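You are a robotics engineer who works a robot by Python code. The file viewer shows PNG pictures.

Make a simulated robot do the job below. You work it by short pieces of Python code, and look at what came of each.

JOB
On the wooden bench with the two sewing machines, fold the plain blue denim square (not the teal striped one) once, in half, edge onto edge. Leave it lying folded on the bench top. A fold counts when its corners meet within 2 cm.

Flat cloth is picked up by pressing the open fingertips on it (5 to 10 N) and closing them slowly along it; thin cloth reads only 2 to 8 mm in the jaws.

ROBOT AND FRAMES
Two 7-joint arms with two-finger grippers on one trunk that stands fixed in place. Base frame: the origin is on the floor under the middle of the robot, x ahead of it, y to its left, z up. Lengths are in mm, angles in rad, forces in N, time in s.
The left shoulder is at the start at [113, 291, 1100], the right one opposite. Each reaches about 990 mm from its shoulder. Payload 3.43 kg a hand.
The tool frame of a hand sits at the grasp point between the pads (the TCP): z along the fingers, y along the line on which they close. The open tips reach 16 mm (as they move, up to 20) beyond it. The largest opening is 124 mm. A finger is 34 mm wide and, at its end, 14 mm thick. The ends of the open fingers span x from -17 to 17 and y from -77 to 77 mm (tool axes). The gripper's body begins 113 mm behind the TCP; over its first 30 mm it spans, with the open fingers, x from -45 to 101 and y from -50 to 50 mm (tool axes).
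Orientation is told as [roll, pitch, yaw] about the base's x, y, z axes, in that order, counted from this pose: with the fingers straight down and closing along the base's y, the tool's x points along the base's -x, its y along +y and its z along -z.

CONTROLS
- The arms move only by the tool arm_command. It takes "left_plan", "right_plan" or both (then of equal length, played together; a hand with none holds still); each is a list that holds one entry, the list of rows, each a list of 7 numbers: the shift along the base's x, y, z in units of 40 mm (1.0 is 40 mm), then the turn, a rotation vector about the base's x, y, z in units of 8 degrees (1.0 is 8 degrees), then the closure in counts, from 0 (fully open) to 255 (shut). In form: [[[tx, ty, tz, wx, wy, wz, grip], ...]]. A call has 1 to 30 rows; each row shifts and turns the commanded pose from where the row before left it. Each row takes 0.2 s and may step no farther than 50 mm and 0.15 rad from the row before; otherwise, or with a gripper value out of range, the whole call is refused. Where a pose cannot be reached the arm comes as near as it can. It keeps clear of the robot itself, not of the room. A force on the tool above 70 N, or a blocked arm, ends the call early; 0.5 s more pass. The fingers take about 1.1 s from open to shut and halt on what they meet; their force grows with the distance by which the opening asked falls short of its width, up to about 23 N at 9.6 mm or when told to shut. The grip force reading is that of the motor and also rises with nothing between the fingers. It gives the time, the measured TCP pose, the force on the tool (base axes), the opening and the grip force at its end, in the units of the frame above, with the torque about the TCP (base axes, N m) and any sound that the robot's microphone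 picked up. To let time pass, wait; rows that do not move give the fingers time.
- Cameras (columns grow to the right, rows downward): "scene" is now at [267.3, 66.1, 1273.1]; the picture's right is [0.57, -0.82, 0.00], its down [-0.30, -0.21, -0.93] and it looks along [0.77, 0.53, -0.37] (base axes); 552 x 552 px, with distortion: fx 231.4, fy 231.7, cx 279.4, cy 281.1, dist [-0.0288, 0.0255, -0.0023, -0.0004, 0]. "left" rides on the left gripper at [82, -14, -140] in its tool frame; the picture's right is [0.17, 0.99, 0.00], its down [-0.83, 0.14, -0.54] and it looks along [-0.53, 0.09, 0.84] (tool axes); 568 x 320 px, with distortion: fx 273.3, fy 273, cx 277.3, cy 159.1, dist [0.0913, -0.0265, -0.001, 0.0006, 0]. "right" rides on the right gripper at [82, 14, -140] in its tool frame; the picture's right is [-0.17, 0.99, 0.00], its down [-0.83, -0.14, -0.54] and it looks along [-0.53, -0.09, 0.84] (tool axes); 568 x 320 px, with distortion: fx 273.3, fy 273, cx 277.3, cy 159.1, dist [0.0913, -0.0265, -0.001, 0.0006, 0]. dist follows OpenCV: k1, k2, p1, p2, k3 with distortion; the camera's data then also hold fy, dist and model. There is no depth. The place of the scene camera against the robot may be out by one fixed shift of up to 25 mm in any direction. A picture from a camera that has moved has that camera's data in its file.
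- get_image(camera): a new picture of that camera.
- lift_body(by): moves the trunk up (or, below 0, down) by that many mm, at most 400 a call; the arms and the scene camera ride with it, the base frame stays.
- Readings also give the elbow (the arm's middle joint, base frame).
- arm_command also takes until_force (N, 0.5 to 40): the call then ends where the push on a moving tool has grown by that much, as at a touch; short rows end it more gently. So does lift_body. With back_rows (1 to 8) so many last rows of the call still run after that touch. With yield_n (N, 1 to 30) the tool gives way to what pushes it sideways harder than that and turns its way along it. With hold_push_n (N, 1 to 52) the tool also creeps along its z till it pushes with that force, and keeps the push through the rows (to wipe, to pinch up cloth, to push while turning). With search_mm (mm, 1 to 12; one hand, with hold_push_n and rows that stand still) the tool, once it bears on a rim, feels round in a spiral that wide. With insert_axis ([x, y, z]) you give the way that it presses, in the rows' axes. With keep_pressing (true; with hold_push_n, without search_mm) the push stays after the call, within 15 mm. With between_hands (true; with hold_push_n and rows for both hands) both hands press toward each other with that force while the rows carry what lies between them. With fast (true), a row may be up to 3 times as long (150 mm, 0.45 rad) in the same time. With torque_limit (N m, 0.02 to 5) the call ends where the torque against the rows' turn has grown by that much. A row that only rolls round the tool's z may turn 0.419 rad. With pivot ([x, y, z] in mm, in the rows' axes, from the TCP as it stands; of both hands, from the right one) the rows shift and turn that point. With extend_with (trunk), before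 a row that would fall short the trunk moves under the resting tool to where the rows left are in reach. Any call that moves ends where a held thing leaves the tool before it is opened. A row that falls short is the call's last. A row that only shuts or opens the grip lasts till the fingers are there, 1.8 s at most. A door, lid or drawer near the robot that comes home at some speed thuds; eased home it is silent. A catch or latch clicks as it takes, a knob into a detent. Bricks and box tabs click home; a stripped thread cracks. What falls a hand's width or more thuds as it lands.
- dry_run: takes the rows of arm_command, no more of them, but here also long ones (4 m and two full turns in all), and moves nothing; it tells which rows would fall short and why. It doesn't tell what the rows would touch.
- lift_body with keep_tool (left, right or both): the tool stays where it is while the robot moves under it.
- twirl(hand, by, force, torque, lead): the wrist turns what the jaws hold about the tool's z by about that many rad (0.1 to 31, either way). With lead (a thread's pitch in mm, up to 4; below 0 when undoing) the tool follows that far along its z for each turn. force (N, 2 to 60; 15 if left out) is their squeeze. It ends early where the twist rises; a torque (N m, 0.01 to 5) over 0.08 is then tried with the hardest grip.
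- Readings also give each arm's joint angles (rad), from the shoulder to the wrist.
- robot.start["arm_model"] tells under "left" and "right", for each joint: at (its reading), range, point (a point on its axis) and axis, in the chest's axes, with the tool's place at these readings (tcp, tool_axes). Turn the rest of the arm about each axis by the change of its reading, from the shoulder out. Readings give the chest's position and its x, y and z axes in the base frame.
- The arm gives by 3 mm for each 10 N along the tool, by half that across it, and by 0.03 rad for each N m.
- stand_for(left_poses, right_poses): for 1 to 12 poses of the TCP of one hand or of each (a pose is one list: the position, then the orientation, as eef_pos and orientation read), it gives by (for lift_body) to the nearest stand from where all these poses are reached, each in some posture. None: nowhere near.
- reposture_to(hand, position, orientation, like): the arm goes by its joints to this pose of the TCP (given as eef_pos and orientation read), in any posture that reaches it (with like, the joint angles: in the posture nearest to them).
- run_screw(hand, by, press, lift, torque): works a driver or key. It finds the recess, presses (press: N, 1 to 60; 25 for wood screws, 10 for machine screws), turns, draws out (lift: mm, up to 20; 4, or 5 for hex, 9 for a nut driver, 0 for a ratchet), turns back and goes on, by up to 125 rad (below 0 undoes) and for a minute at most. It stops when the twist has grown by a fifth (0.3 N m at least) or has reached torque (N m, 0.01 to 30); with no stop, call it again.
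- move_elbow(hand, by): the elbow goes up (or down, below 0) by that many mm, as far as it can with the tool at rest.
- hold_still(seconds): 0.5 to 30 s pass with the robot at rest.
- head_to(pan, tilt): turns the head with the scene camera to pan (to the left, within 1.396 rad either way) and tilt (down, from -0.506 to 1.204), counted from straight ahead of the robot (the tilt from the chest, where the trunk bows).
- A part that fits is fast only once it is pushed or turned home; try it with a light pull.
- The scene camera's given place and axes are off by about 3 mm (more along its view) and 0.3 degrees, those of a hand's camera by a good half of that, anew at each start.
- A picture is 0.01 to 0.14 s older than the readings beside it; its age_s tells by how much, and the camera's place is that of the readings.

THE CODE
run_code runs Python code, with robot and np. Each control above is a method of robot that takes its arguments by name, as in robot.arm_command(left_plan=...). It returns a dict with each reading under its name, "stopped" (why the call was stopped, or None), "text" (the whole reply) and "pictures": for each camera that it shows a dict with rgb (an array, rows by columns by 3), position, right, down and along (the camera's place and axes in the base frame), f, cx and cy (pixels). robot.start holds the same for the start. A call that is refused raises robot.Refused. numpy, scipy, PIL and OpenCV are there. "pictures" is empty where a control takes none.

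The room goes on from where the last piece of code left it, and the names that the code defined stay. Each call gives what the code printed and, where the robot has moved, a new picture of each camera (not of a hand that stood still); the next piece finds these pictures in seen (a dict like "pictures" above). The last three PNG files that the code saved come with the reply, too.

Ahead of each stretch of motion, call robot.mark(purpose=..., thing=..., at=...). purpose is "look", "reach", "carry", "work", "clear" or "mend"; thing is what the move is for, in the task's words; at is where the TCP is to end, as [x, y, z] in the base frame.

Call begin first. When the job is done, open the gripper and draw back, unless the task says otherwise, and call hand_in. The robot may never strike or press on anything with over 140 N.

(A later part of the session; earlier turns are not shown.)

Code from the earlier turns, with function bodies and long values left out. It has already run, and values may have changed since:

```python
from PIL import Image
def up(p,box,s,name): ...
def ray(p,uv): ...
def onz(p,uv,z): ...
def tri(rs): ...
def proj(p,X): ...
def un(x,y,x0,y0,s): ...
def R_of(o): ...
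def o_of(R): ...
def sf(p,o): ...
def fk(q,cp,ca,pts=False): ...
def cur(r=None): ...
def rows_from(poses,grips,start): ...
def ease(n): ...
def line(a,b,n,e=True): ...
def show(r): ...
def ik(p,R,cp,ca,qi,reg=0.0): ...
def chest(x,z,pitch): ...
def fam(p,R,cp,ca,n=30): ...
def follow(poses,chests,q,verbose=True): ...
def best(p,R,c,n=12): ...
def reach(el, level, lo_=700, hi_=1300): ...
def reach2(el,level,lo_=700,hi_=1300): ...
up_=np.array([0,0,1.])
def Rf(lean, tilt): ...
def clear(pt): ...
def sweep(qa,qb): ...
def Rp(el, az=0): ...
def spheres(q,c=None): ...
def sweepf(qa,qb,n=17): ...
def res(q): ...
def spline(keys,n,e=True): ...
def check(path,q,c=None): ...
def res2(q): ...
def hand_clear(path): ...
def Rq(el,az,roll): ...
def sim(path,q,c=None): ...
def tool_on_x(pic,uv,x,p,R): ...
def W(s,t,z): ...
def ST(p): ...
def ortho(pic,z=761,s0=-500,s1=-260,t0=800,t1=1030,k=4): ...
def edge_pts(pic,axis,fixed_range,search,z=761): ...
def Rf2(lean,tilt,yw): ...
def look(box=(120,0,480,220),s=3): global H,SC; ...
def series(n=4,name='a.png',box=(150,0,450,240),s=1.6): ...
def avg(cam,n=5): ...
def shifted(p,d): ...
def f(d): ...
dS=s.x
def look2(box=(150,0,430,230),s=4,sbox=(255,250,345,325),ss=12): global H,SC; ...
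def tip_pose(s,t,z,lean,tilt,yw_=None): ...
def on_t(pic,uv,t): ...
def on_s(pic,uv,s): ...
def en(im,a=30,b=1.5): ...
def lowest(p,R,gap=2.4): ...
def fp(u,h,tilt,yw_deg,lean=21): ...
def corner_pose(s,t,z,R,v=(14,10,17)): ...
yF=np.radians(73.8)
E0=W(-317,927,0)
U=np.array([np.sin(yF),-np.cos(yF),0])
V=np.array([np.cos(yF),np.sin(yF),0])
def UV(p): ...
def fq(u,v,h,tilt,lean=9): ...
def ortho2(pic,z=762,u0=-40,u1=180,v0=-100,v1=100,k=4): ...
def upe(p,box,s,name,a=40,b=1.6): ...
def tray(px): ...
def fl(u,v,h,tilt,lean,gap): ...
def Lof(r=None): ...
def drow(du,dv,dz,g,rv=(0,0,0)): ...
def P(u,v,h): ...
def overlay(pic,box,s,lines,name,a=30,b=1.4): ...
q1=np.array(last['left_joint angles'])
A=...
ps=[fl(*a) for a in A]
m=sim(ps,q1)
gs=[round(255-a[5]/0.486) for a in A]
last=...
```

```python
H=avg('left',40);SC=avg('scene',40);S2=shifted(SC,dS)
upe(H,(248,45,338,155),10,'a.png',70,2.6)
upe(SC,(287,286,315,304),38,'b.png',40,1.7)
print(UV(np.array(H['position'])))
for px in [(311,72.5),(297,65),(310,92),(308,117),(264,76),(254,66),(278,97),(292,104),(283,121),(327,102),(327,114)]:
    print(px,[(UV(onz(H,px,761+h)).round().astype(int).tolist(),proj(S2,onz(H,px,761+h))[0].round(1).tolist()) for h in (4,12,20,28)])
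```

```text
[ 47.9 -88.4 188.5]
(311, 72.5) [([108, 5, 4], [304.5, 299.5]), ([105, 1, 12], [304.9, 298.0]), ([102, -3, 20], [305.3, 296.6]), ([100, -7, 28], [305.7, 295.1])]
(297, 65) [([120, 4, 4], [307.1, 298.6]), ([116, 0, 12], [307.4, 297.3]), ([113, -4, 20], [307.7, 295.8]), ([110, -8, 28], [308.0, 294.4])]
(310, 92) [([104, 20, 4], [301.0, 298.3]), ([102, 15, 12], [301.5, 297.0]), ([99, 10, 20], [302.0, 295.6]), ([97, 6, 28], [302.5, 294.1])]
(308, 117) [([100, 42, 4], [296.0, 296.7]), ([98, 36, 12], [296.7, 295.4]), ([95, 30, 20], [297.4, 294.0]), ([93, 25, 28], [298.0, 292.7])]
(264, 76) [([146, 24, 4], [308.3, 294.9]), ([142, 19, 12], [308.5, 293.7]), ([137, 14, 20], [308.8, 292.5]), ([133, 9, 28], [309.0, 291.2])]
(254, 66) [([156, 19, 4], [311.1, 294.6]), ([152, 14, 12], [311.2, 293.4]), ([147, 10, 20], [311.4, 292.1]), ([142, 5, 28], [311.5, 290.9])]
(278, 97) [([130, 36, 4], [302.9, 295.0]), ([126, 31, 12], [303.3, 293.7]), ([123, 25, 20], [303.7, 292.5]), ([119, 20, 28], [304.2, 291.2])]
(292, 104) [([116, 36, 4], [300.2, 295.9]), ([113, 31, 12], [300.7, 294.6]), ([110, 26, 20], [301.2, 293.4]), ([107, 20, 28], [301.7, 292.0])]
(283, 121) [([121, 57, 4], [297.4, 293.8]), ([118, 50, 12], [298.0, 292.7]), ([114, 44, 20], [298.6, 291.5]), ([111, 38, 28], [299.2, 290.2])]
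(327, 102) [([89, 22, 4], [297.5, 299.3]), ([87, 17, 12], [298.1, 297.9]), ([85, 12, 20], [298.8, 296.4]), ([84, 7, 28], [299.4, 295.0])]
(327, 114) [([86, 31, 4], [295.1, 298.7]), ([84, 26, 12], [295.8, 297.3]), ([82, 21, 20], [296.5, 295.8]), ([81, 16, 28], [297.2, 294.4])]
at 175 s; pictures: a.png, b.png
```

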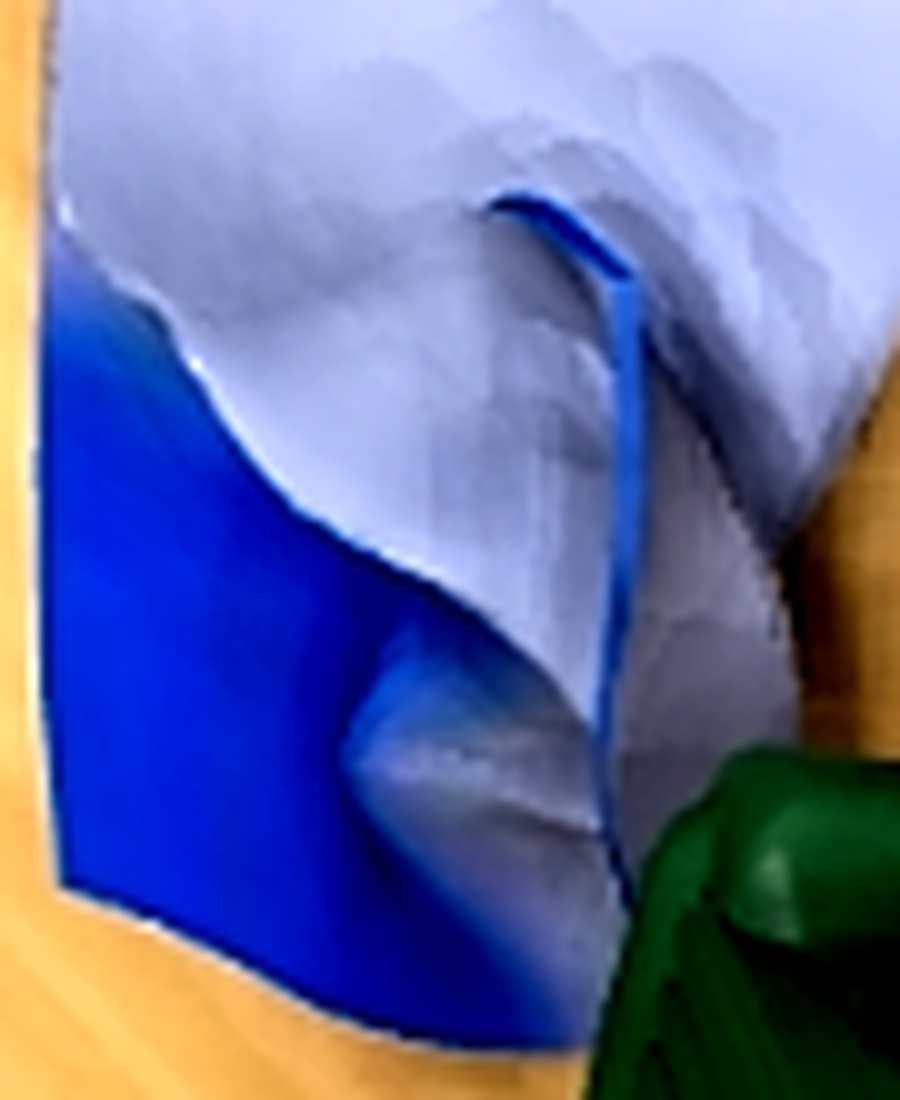

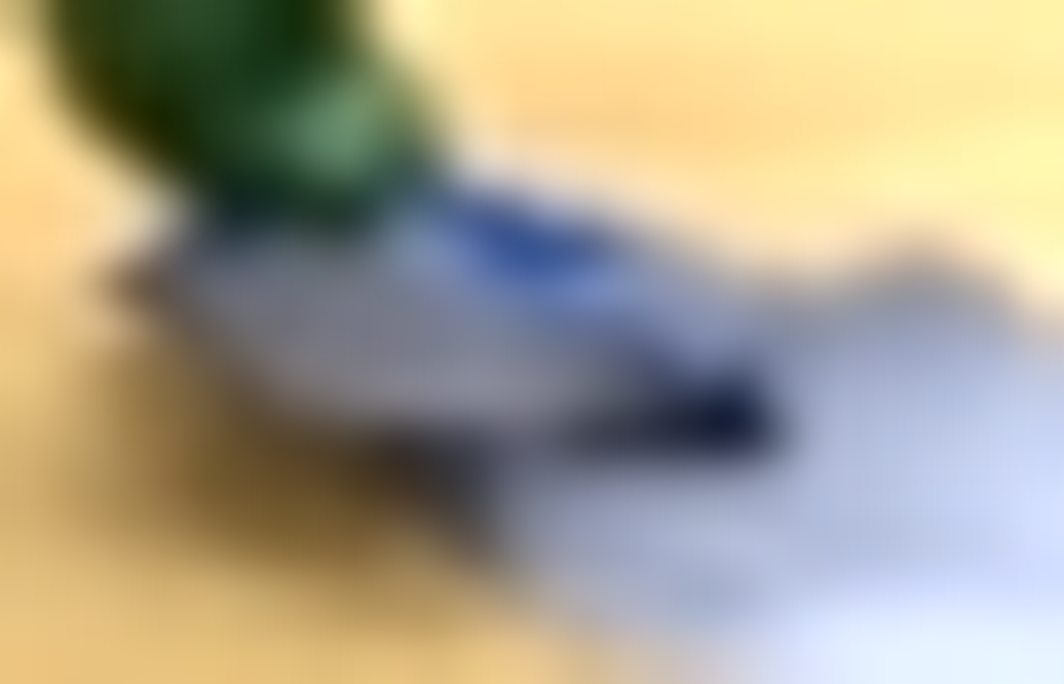

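```python
q1=np.array(last['left_joint angles']);c1=(last['chest position'],last['chest axes'])
dY=50
def fd(u,v,h,tilt,lean,gap,dy=None):
    R=Rf2(lean,tilt,yF+np.radians(dY if dy is None else dy));return (E0+U*u+V*v+up_*(761+h)-R@np.array([0,gap/2,18.]),R)
nn=np.array([np.cos(np.radians(dY)),np.sin(np.radians(dY))])
C=np.array([101,-5.])
for tilt,lean in [(30,0),(35,0),(30,-8),(35,-8),(40,-5)]:
    path=line(cur(),fd(*(C-8*nn),30,tilt,lean,30),8)+[fd(*(C-8*nn),11,tilt,lean,30),fd(*(C+15*nn),11,tilt,lean,30)]
    q,m,e,mg=sim(path,q1);print(tilt,lean,q.round(2),m.round(),round(e,3),round(mg,2))
    for t2,l2 in [(40,-10),(45,-10),(45,-18),(50,-10),(50,-18)]:
        pth=line(path[-1],fd(122,40,52,(tilt+t2)/2,(lean+l2)/2,0),4)+line(fd(122,40,52,(tilt+t2)/2,(lean+l2)/2,0),fd(147,76,28,t2,l2,0),4)
        q2,m,e,mg=sim(pth,q);print('    ',t2,l2,q2.round(2),m.round(),round(e,3))
```

```text
30 0 [ 2.26  0.07 -0.19  0.34  0.4  -1.35  1.73] [ 93. 214.  92.] 0.0 0.31
     40 -10 [ 2.17  0.14  0.03  0.48  0.29 -1.14  1.63] [101. 222. 111.] 0.0
     45 -10 [ 2.06  0.13  0.02  0.68  0.34 -1.14  1.59] [102. 218.  79.] 0.0
     45 -18 [ 2.01  0.12  0.23  0.78  0.24 -1.15  1.5 ] [ 66. 197.  68.] 0.0
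     50 -10 [ 1.97  0.13  0.01  0.81  0.36 -1.11  1.58] [103. 214.  62.] 0.0
     50 -18 [ 1.93  0.1   0.23  0.89  0.23 -1.11  1.49] [ 67. 196.  54.] 0.0
35 0 [ 2.13  0.08 -0.24  0.59  0.57 -1.39  1.62] [ 93. 213.  82.] 0.0 0.44
     40 -10 [ 2.18  0.14  0.05  0.47  0.32 -1.13  1.6 ] [101. 225. 103.] 0.0
     45 -10 [ 2.06  0.12  0.04  0.67  0.38 -1.13  1.55] [102. 221.  81.] 0.0
     45 -18 [ 2.02  0.11  0.25  0.77  0.28 -1.14  1.45] [ 66. 201.  70.] 0.0
     50 -10 [ 1.97  0.12  0.02  0.8   0.39 -1.1   1.54] [103. 218.  64.] 0.0
     50 -18 [ 1.94  0.09  0.25  0.89  0.27 -1.1   1.44] [ 67. 200.  56.] 0.0
30 -8 [ 2.15  0.09 -0.03  0.59  0.51 -1.4   1.53] [ 90. 214.  88.] 0.0 0.44
     40 -10 [ 2.19  0.13  0.06  0.45  0.35 -1.12  1.57] [101. 228. 108.] 0.0
     45 -10 [ 2.07  0.11  0.06  0.66  0.41 -1.12  1.51] [102. 224.  84.] 0.0
     45 -18 [ 2.02  0.1   0.26  0.76  0.31 -1.14  1.41] [ 66. 205.  73.] 0.0
     50 -10 [ 1.98  0.1   0.05  0.79  0.43 -1.08  1.49] [103. 222.  67.] 0.0
     50 -18 [ 1.94  0.08  0.27  0.88  0.3  -1.09  1.39] [ 67. 204.  58.] 0.0
35 -8 [ 2.05  0.09 -0.07  0.77  0.57 -1.41  1.5 ] [ 90. 213.  71.] 0.0 0.44
     40 -10 [ 2.19  0.13  0.06  0.45  0.35 -1.12  1.57] [101. 228.  86.] 0.0
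     45 -10 [ 2.07  0.11  0.06  0.66  0.41 -1.12  1.51] [102. 224.  83.] 0.0
     45 -18 [ 2.02  0.1   0.26  0.76  0.31 -1.14  1.41] [ 66. 205.  73.] 0.0
     50 -10 [ 1.98  0.1   0.05  0.79  0.43 -1.08  1.49] [103. 222.  67.] 0.0
     50 -18 [ 1.94  0.08  0.27  0.88  0.3  -1.09  1.39] [ 67. 204.  58.] 0.0
40 -5 [ 1.99  0.1  -0.18  0.86  0.62 -1.39  1.53] [ 90. 213.  63.] 0.0 0.44
     40 -10 [ 2.18  0.13  0.06  0.46  0.34 -1.13  1.58] [101. 226.  75.] 0.0
     45 -10 [ 2.06  0.12  0.05  0.66  0.39 -1.13  1.53] [102. 223.  73.] 0.0
     45 -18 [ 2.02  0.1   0.26  0.77  0.3  -1.14  1.43] [ 66. 203.  70.] 0.0
     50 -10 [ 1.98  0.11  0.04  0.8   0.41 -1.09  1.51] [103. 220.  66.] 0.0
     50 -18 [ 1.94  0.08  0.26  0.89  0.28 -1.1   1.42] [ 67. 202.  57.] 0.0
at 175 s; pictures: none, as the robot has not moved
```

```python
L0=Lof();n=9;us=ease(n);T=C-10*nn
A=[(L0[0]+(T[0]-L0[0])*s,L0[1]+(T[1]-L0[1])*s,L0[2]+(33-L0[2])*s**2,28+5*s,12-16*s,45-13*s,dY*s) for s in us]
ps=[fd(*a) for a in A];gs=[round(255-a[5]/0.486) for a in A]
m=sim(ps,q1);print(m)
rows=rows_from(ps,gs,cur());print(np.linalg.norm(np.array(rows[0])[:,3:6],axis=1).max()*np.radians(8))
if m[1].min()>20 and m[2]<0.01:
    H1=H
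    robot.mark(purpose='mend',thing='turned-in corner of the blue denim square',at=[float(x) for x in fd(*T,11,33,-4,32)[0]])
    last=robot.arm_command(left_plan=rows)
    show(last);print(Lof())
    H=avg('left',20);SC=avg('scene',16);S2=shifted(SC,dS)
    upe(H,(190,60,400,240),5,'a.png',40,1.8)
    upe(SC,(282,280,334,314),21,'b.png',30,1.4)
    Image.fromarray(ortho2(H,u0=20,u1=220,v0=-90,v1=120)).save('c.png')
    print(UV(np.array(H['position'])),proj(H,[P(101,-5,24),P(115,-2,14)]))
```

```text
(array([ 2.08399746,  0.10140153, -0.22616625,  0.77794247,  0.65717693,
       -1.54311   ,  1.50817901]), array([ 90.47282928, 214.35016821,  93.31187797]), np.float64(1.3106014003841252e-06), np.float64(0.4414664308789886))
0.11025794728711552
stopped None
time_s 177.2
left_eef_pos [963.1, 407.9, 819.7]
left_orientation [-0.57, 0.055, 2.126]
left_ft_force [-0.1, -1.3, 0.4]
left_torque [0.01, -0.02, 0.03]
left_finger_gap 32.0
left_grip_force 0.1
left_joint angles [2.094, 0.099, -0.23, 0.764, 0.66, -1.548, 1.508]
left_elbow [535.1, 321.4, 884.5]
[ 94.4 -12.9  34.9]
[ 110.3 -108.4  188.5] [[294.5714142  132.44008196]
 [290.13318578 112.79374359]]
at 177 s; pictures: scene, left, a.png, b.png, c.png
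```

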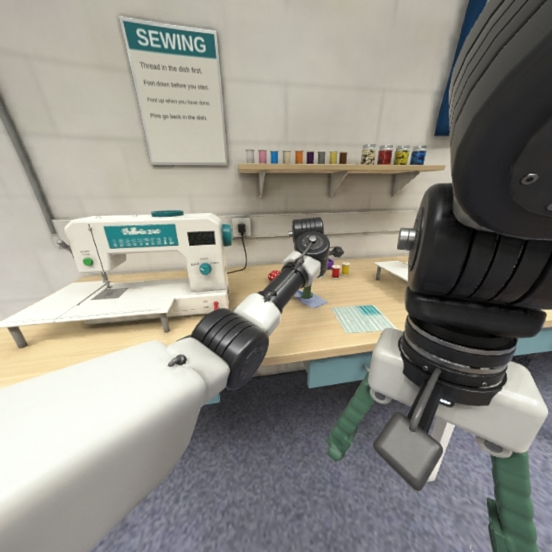

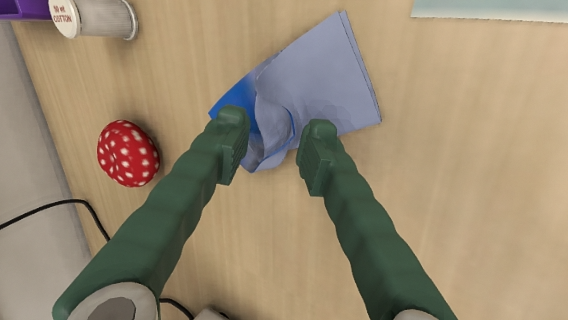

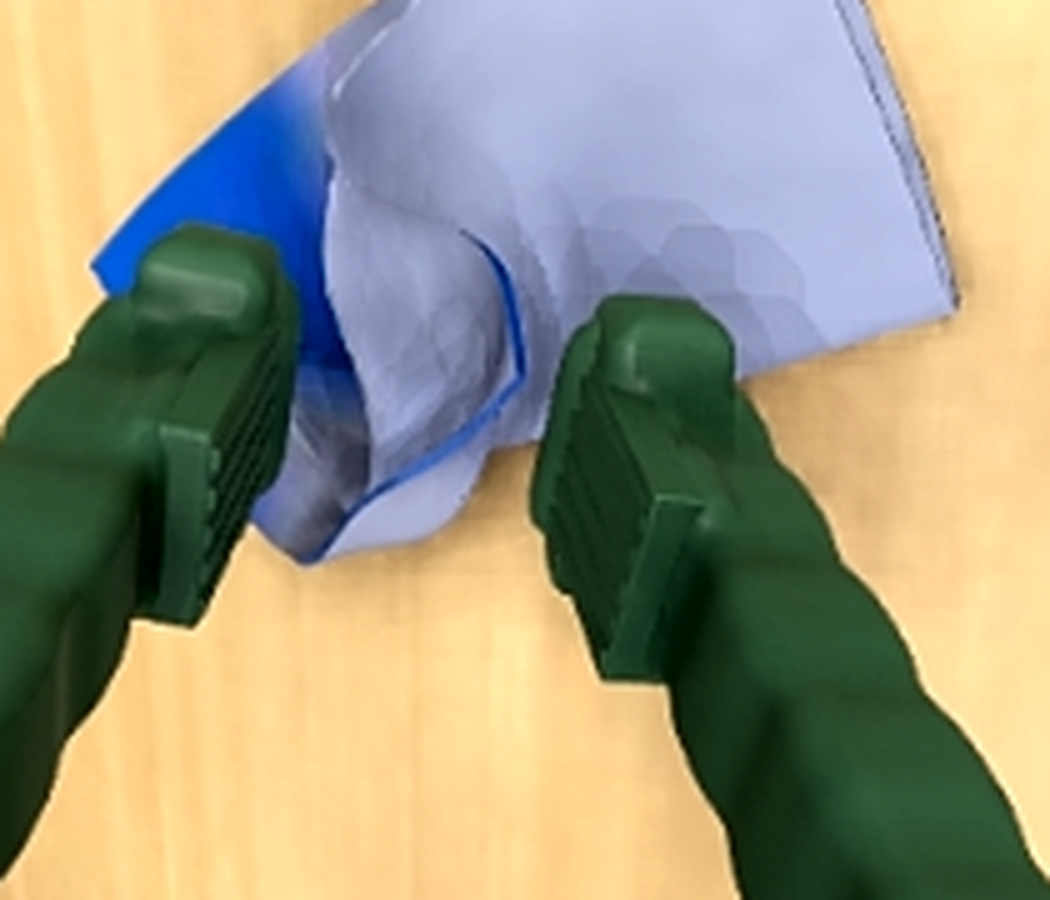

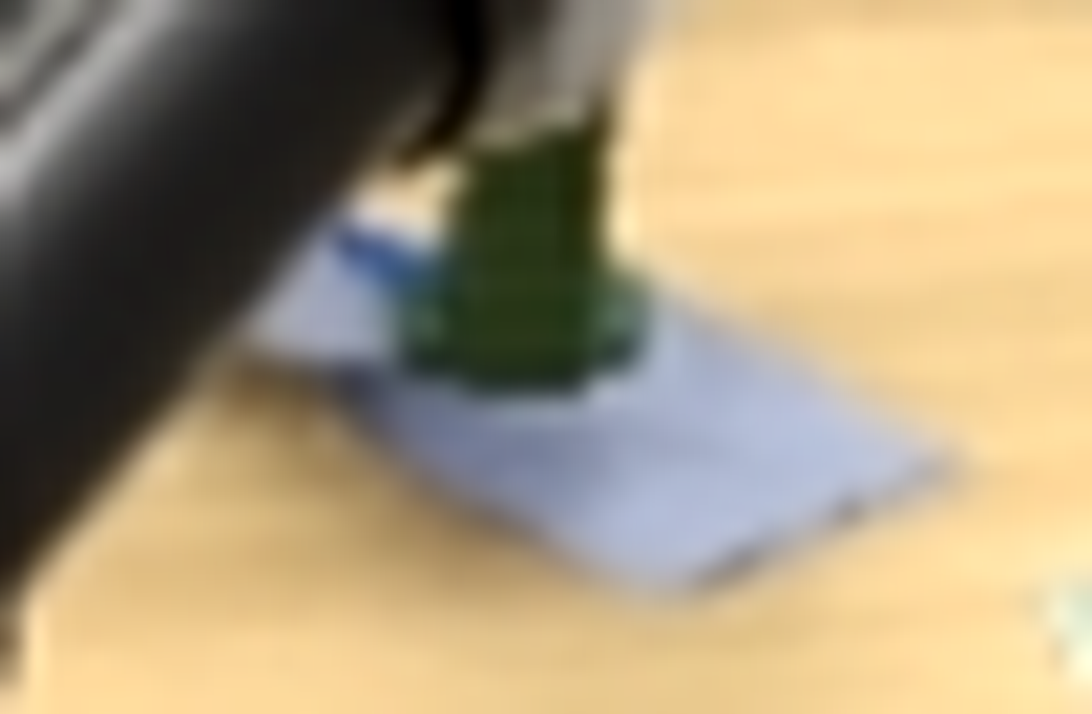

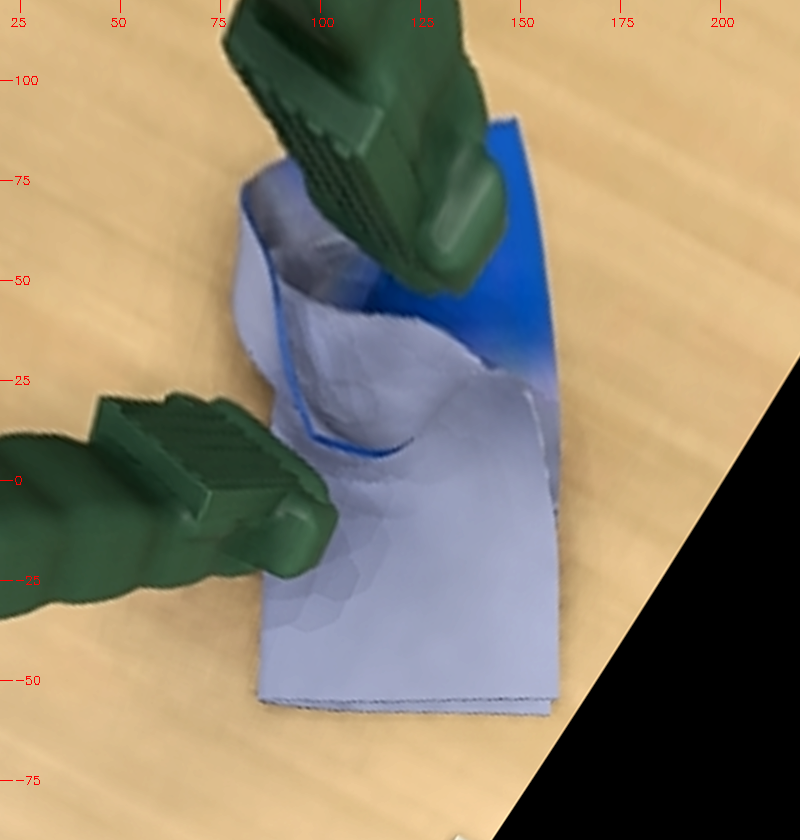

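```python
for nm,a,b in [('tip',(310.7,72.5),(293.8,135.6)),('sink',(296.5,65.3),(282.5,106)),('base far',(253.8,133),(208,112.6)),('crease end',(254,66),(257,78))]:
    x,e=tri([ray(H1,a),ray(H,b)]);print(nm,UV(x),e)
print(UV(tri([ray(S2,(304.7,295.6)),ray(H,(293.8,135.6)),ray(H1,(310.7,72.5))])[0]))
for px in [(251.5,172),(264,158),(255,110),(286,150),(287,149),(381,122)]:
    print(px,[(UV(onz(H,px,761+h)).round().astype(int).tolist(),proj(H1,onz(H,px,761+h))[0].round(1).tolist()) for h in (4,12,20,28)])
```

```text
tip [99.4 -7.8 30.2] [0.4, 0.4]
sink [122.    7.5   1.3] [1.9, 1.9]
base far [147.6  84.6   5.7] [0.2, 0.2]
crease end [148.2  10.7  17.3] [0.5, 0.5]
[99.6 -4.4 25.1]
(251.5, 172) [([81, 68, 4], [319.6, 150.5]), ([82, 61, 12], [317.0, 148.4]), ([84, 53, 20], [314.1, 146.0]), ([85, 45, 28], [311.0, 143.4])]
(264, 158) [([89, 47, 4], [317.6, 128.0]), ([90, 41, 12], [314.8, 125.7]), ([91, 34, 20], [311.8, 123.2]), ([92, 27, 28], [308.6, 120.5])]
(255, 110) [([130, 34, 4], [278.5, 95.4]), ([129, 28, 12], [275.8, 93.1]), ([128, 22, 20], [272.9, 90.6]), ([127, 16, 28], [269.6, 87.8])]
(286, 150) [([89, 22, 4], [326.6, 102.3]), ([90, 16, 12], [323.6, 99.8]), ([91, 11, 20], [320.4, 97.1]), ([92, 5, 28], [316.8, 94.2])]
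(287, 149) [([90, 21, 4], [326.5, 100.6]), ([90, 15, 12], [323.6, 98.1]), ([91, 10, 20], [320.3, 95.4]), ([92, 4, 28], [316.7, 92.4])]
(381, 122) [([85, -56, 4], [376.4, -15.9]), ([86, -58, 12], [372.3, -19.4]), ([87, -60, 20], [367.7, -23.1]), ([88, -63, 28], [362.7, -27.3])]
at 177 s; pictures: none, as the robot has not moved
```

```python
q1=np.array(last['left_joint angles']);c1=(last['chest position'],last['chest axes'])
C=np.array([99.5,-5.5])
A=[(-9.5,29,32),(-9.5,22,32),(-8.5,16.5,32),(-5.5,13,32),(-1,12,32),(3.5,12,31),(7.5,12,27.5),(10,12,23),(11.5,12,18),(12.5,12,13),(13,12,9),(13,12,5.8)]
ps=[fd(*(C+s*nn),h,33,-4,g) for s,h,g in A];gs=[round(255-a[2]/0.486) for a in A]
m=sim(ps,q1);print(m,gs)
if m[1].min()>20 and m[2]<0.01:
    robot.mark(purpose='mend',thing='turned-in corner of the blue denim square',at=[float(x) for x in ps[-1][0]])
    last=robot.arm_command(left_plan=rows_from(ps,gs,cur()))
    show(last);print(Lof())
    H=avg('left',12);SC=avg('scene',12);S2=shifted(SC,dS)
    upe(H,(215,70,335,200),8,'a.png',25,1.8)
    Image.fromarray(ortho2(H,u0=20,u1=220,v0=-90,v1=120)).save('c.png')
```

```text
(array([ 2.06644789,  0.08863764, -0.17193946,  0.72526947,  0.62427438,
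       -1.45965939,  1.51683669]), array([149.43252174, 236.23950102,  86.43947515]), np.float64(1.2604742340993927e-06), np.float64(0.4634949866610705)) [189, 189, 189, 189, 189, 191, 198, 208, 218, 228, 236, 243]
stopped None
time_s 180.2
left_eef_pos [970.9, 415.1, 789.6]
left_orientation [-0.583, 0.065, 2.124]
left_ft_force [0.0, 0.2, -0.3]
left_torque [0.02, 0.01, 0.04]
left_finger_gap 5.4
left_grip_force 0.1
left_joint angles [2.058, 0.089, -0.175, 0.745, 0.641, -1.464, 1.506]
left_elbow [532.0, 323.3, 872.8]
[107.4   4.8  12.1]
at 180 s; pictures: scene, left, a.png, c.png
```

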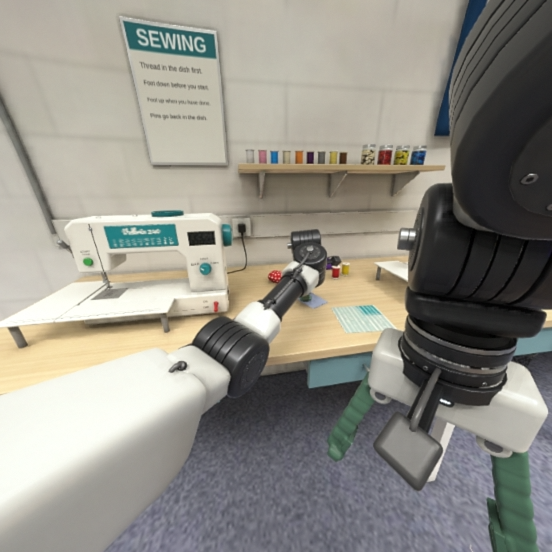

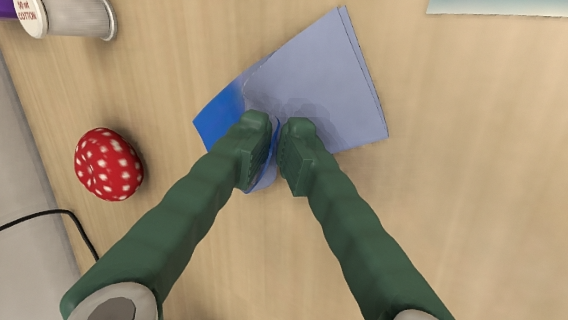

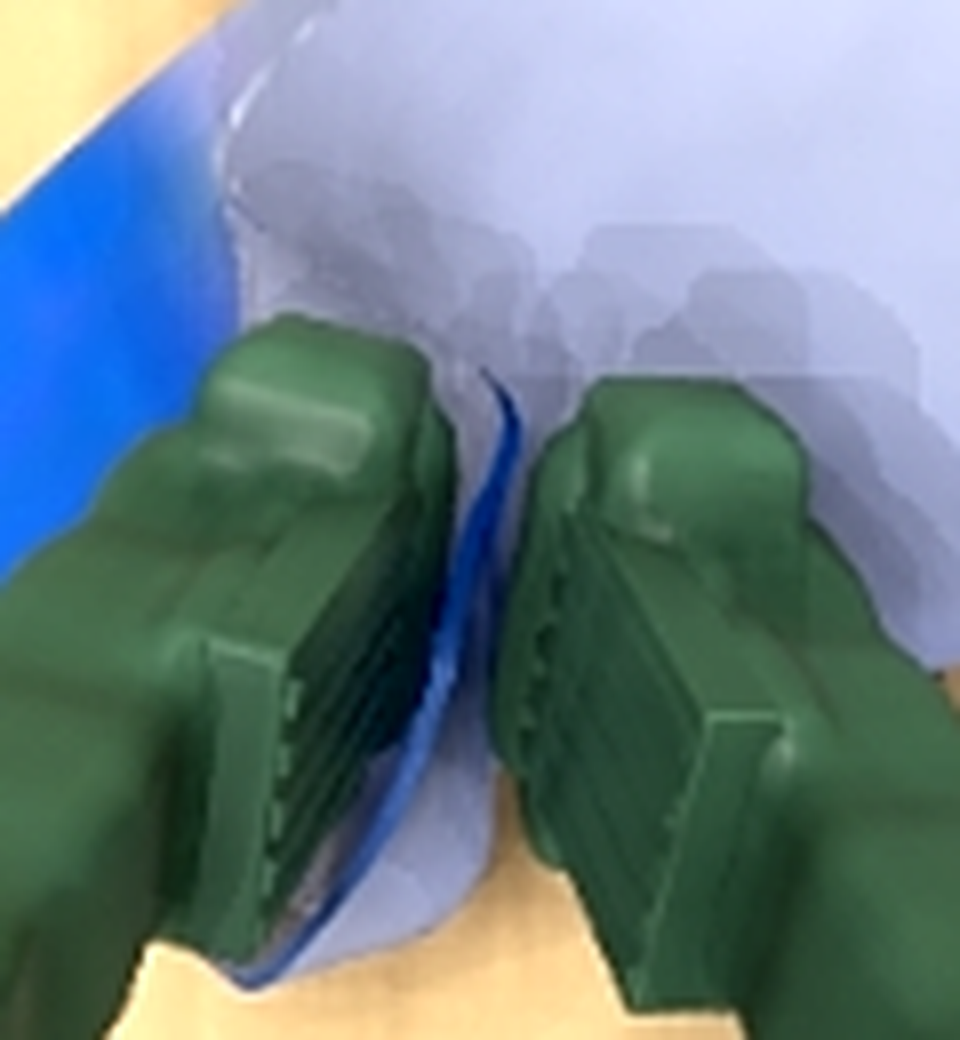

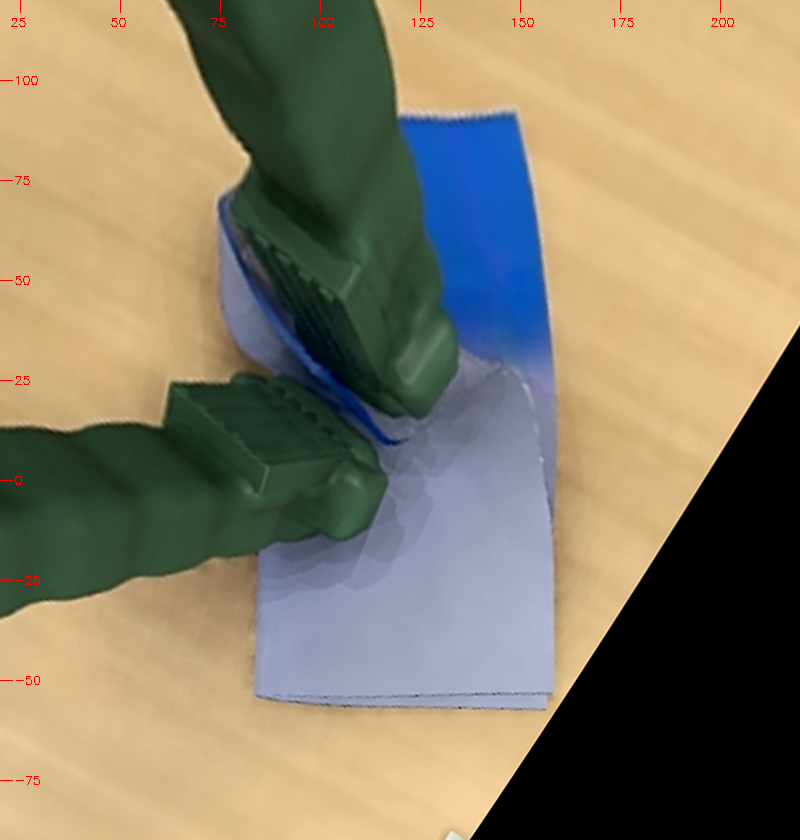

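```python
q1=np.array(last['left_joint angles']);c1=(last['chest position'],last['chest axes'])
def fqd(u,v,h,tilt,lean,dy=None):
    R=Rf2(lean,tilt,yF+np.radians(dY if dy is None else dy));return (P(u,v,h)-R[:,2]*14,R)
p0=cur();print(UV(p0[0]+p0[1][:,2]*14))
arcB=[(108,7,27,33,-5),(112,16,42,34,-6.5),(119,31,51,36,-8),(128,49,52,38.5,-10),(136,66,43,41,-11.5),(141,77,30,42.5,-12.5),(143,81,21,43,-13)]
ps=[fqd(*a) for a in arcB]
check(ps,q1);m=sim(ps,q1);print(m)
if m[1].min()>20 and m[2]<0.01:
    robot.mark(purpose='mend',thing='turned-in corner of the blue denim square',at=[float(x) for x in ps[-1][0]])
    r0=robot.arm_command(left_plan=[[[0,0,0,0,0,0,255]]]);last=r0
    if r0['left_finger_gap']>0.6:
        last=robot.arm_command(left_plan=rows_from(ps+[ps[-1]],[255]*len(ps)+[248],p0))
    print(r0['time_s'],r0['left_finger_gap'],r0['left_grip_force'])
    show(last);print(Lof())
    H=avg('left',8);SC=avg('scene',12);S2=shifted(SC,dS)
    upe(H,(220,0,520,220),4,'a.png',25,1.5)
    upe(SC,(282,280,334,314),21,'b.png',30,1.4)
    Image.fromarray(ortho2(H,u0=20,u1=220,v0=-90,v1=130)).save('c.png')
```

```text
[107.2   5.   16.9]
[972. 417. 800.] [ 2.08  0.09 -0.15  0.73  0.62 -1.47  1.5 ] 0.0 [531. 320. 879.] [144. 239.  86.]
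[978. 425. 815.] [ 2.1   0.1  -0.11  0.72  0.59 -1.44  1.49] 0.0 [532. 323. 887.] [134. 237.  97.]
[989. 437. 823.] [ 2.11  0.1  -0.06  0.7   0.55 -1.39  1.49] 0.0 [533. 327. 893.] [121. 234. 100.]
[1002.  452.  824.] [ 2.12  0.11  0.02  0.68  0.48 -1.3   1.48] 0.0 [532. 332. 894.] [106. 230.  98.]
[1014.  466.  814.] [ 2.1   0.12  0.08  0.66  0.42 -1.21  1.48] 0.0 [531. 337. 889.] [ 93. 225.  88.]
[1021.  476.  801.] [ 2.09  0.12  0.13  0.64  0.38 -1.15  1.48] 0.0 [530. 341. 883.] [ 85. 217.  73.]
[1024.  479.  792.] [ 2.08  0.12  0.15  0.63  0.36 -1.11  1.48] 0.0 [529. 342. 880.] [ 82. 212.  63.]
(array([ 2.07813493,  0.12298709,  0.15393791,  0.62892311,  0.35608188,
       -1.11438143,  1.47785534]), array([ 82.20294148, 211.86073712,  84.35300487]), np.float64(2.1593869780361175e-06), np.float64(0.4925001445153589))
181.2 1.1 23.1
stopped None
time_s 184.4
left_eef_pos [1025.4, 479.1, 793.1]
left_orientation [-0.761, 0.164, 2.003]
left_ft_force [-0.2, -0.9, 0.3]
left_torque [-0.02, -0.02, -0.01]
left_finger_gap 3.1
left_grip_force 0.0
left_joint angles [2.084, 0.119, 0.159, 0.623, 0.37, -1.112, 1.461]
left_elbow [526.9, 340.9, 884.2]
[146.   82.1  18.2]
at 184 s; pictures: scene, left, a.png, b.png, c.png
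```

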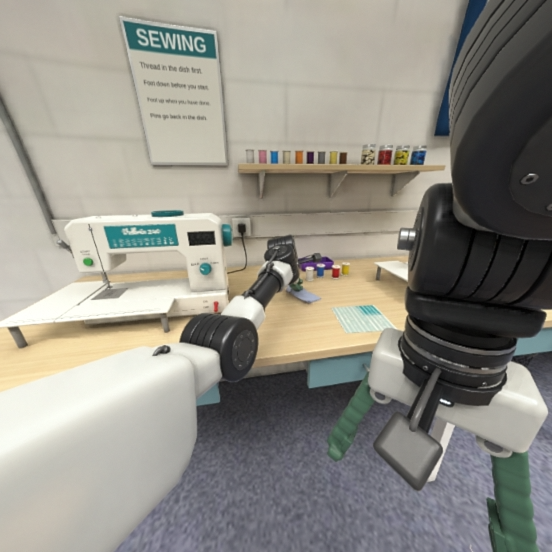

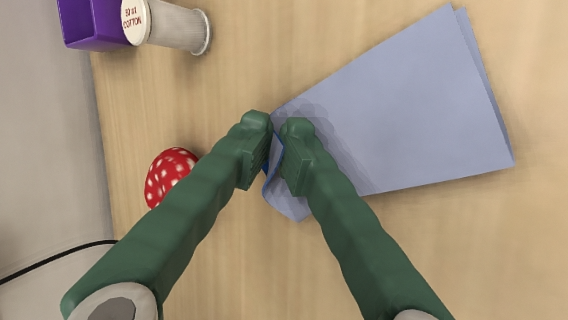

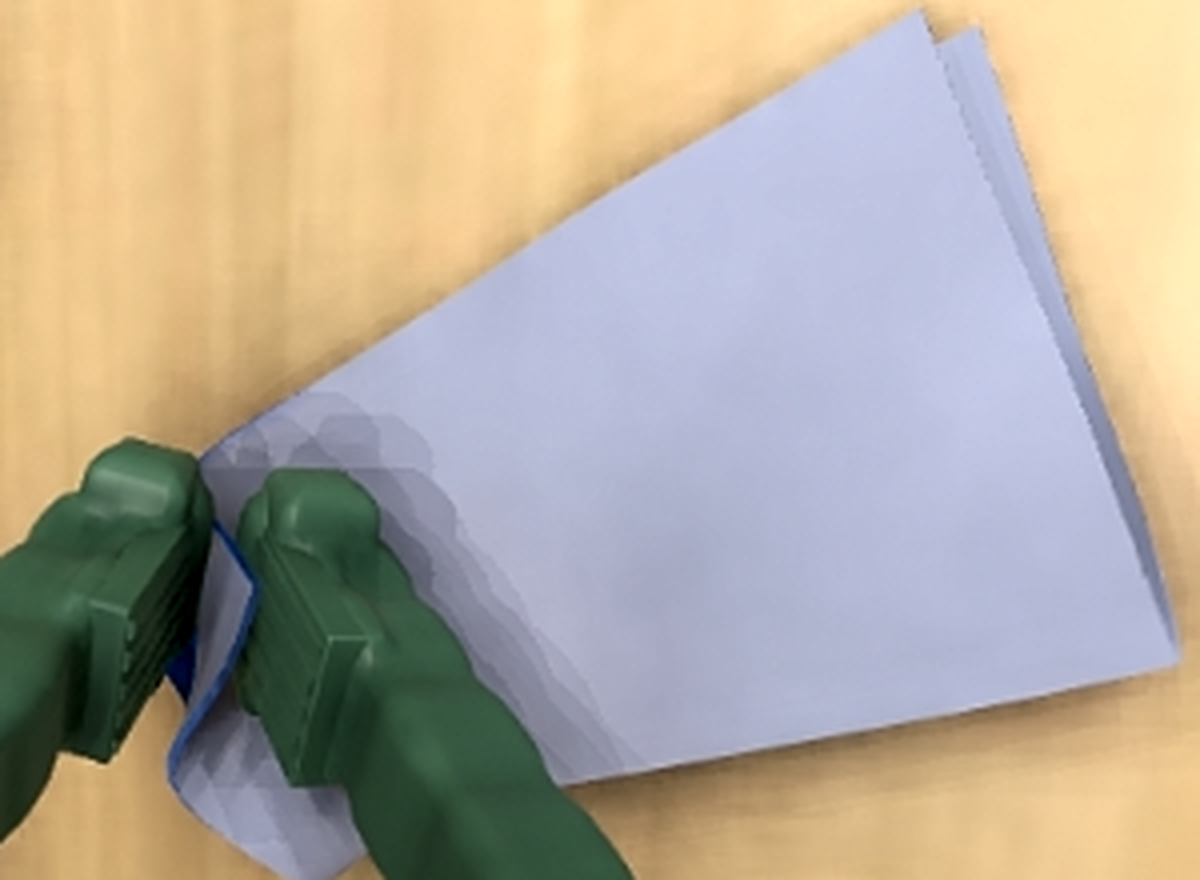

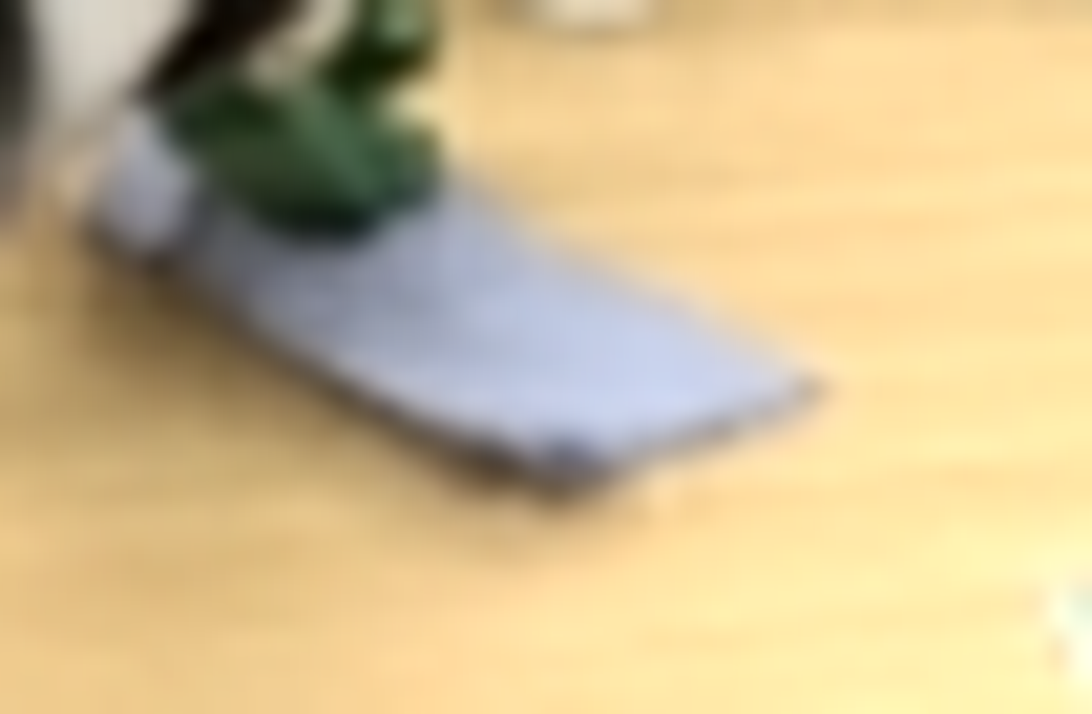

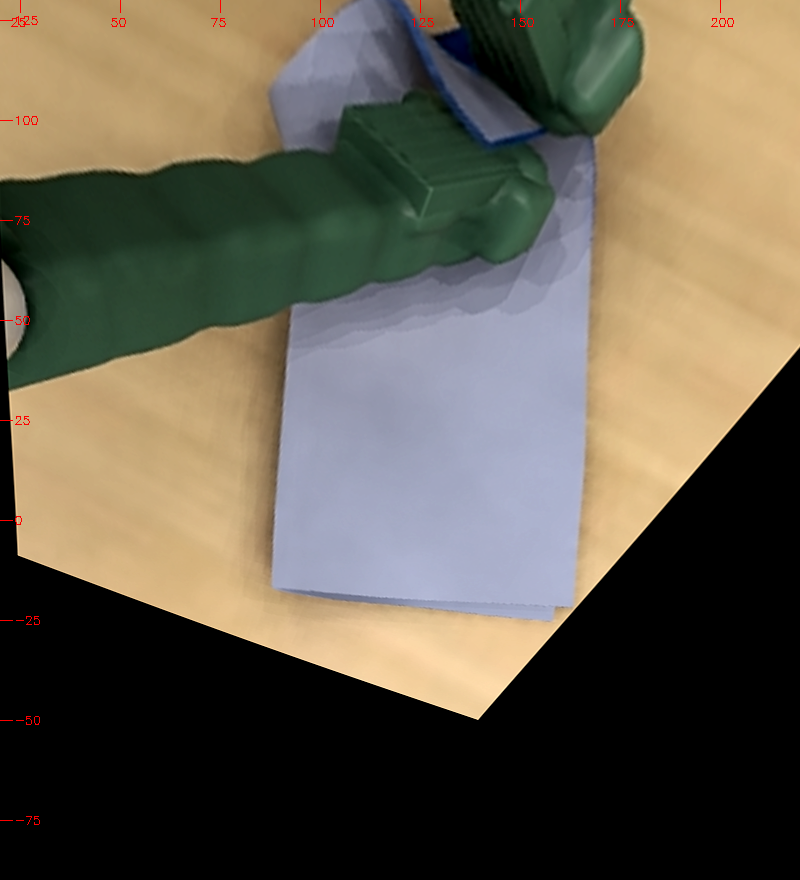

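```python
q1=np.array(last['left_joint angles']);c1=(last['chest position'],last['chest axes'])
print('white spool',UV(onz(H,(200,32),762)),'pincushion',UV(onz(H,(172,178),775)))
A=[(146,82,18,44,-13,10),(146,82,18,45.5,-13.5,19),(146.5,82.5,19,47,-14,27),(148,84.5,23,48.5,-14.5,32),(150.5,87.5,30,50,-15,33),(153,90.5,39,51,-15.5,33),(154,92,49,51.5,-16,33),(151,88,60,51,-16,33),(143,78,68,49,-15,36),(134,66,72,46,-14,42),(129,60,73,44.5,-13.5,45)]
ps=[fd(*a) for a in A];gs=[round(255-a[5]/0.486) for a in A]
check(ps,q1);m=sim(ps,q1);print(m)
for p,R in ps[::2]: print(UV(p+R@np.array([82,-14,-140.])),UV(p+R@np.array([0,-30,18.])))
```

```text
white spool [263.3 133.6   1. ] pincushion [165.5 235.3  14. ]
[1027.  480.  795.] [ 2.08  0.12  0.16  0.62  0.36 -1.09  1.46] 0.0 [529. 341. 882.] [ 83. 213.  64.]
[1029.  482.  798.] [ 2.07  0.12  0.17  0.65  0.35 -1.08  1.46] 0.0 [528. 341. 876.] [ 81. 211.  65.]
[1032.  484.  802.] [ 2.06  0.12  0.18  0.67  0.34 -1.06  1.45] 0.0 [527. 341. 871.] [ 79. 209.  66.]
[1035.  486.  808.] [ 2.05  0.12  0.19  0.68  0.33 -1.04  1.45] 0.0 [527. 341. 869.] [ 76. 207.  69.]
[1038.  488.  815.] [ 2.05  0.12  0.2   0.7   0.31 -1.02  1.44] 0.0 [526. 342. 869.] [ 74. 206.  74.]
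[1040.  490.  824.] [ 2.06  0.12  0.21  0.69  0.3  -1.01  1.44] 0.0 [527. 343. 872.] [ 72. 205.  79.]
[1042.  491.  834.] [ 2.07  0.12  0.22  0.69  0.29 -1.02  1.44] 0.0 [528. 344. 876.] [ 69. 205.  81.]
[1038.  488.  845.] [ 2.08  0.12  0.2   0.72  0.31 -1.06  1.43] 0.0 [528. 343. 879.] [ 70. 209.  83.]
[1029.  482.  854.] [ 2.09  0.12  0.16  0.74  0.35 -1.13  1.43] 0.0 [530. 341. 883.] [ 75. 218.  87.]
[1020.  474.  860.] [ 2.11  0.12  0.12  0.73  0.39 -1.2   1.44] 0.0 [531. 340. 892.] [ 80. 223.  94.]
[1015.  471.  862.] [ 2.12  0.12  0.1   0.73  0.41 -1.24  1.45] 0.0 [532. 340. 896.] [ 83. 224.  97.]
(array([ 2.12165663,  0.12114541,  0.09601189,  0.73063469,  0.41429252,
       -1.23743082,  1.44612399]), array([ 69.32964276, 205.29440785,  77.09225917]), np.float64(1.420837729598954e-06), np.float64(0.5184184104394517))
[111.8 -27.8 155.2] [162.2 101.3  42.3]
[108.8 -26.7 157.2] [165.6 105.2  50.8]
[106.9 -24.1 165.1] [169.7 110.4  65.6]
[105.5 -20.7 181.5] [172.6 114.2  85.4]
[101.5 -31.  206.2] [163.2 102.1 104.2]
[100.7 -40.4 221.8] [153.1  88.7 109.8]
at 184 s; pictures: none, as the robot has not moved
```

```python
A=A[:8]+[(142,77,69,49,-15,38),(129,61,75,46,-14,44),(116,46,78,43,-13,50),(109,37,79,41.5,-12.5,52)]
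ps=[fd(*a) for a in A];gs=[round(255-a[5]/0.486) for a in A]
m=sim(ps,q1);print(m)
if m[1].min()>20 and m[2]<0.01:
    robot.mark(purpose='clear',thing='blue denim square',at=[float(x) for x in ps[-1][0]])
    last=robot.arm_command(left_plan=rows_from(ps,gs,cur()))
    show(last);print(Lof())
    H=avg('left',12);SC=avg('scene',12);S2=shifted(SC,dS)
    upe(H,(170,0,430,220),4,'a.png',25,1.5)
    upe(SC,(275,275,334,314),18,'b.png',30,1.4)
    Image.fromarray(ortho2(H,u0=20,u1=220,v0=-60,v1=160)).save('c.png')
```

```text
(array([ 2.09942785,  0.12410029,  0.02062254,  0.82871817,  0.48449811,
       -1.37991589,  1.44537965]), array([ 69.32964276, 205.29440785,  77.09225917]), np.float64(1.9731878906565767e-06), np.float64(0.5184184104394517))
stopped None
time_s 187.4
left_eef_pos [990.1, 454.8, 869.8]
left_orientation [-0.742, 0.167, 2.016]
left_ft_force [-0.7, -0.1, 0.5]
left_torque [0.01, 0.0, 0.01]
left_finger_gap 54.8
left_grip_force 0.0
left_joint angles [2.089, 0.117, 0.021, 0.85, 0.524, -1.382, 1.412]
left_elbow [529.9, 334.1, 883.0]
[106.3  34.   77.5]
at 187 s; pictures: scene, left, a.png, b.png, c.png
```

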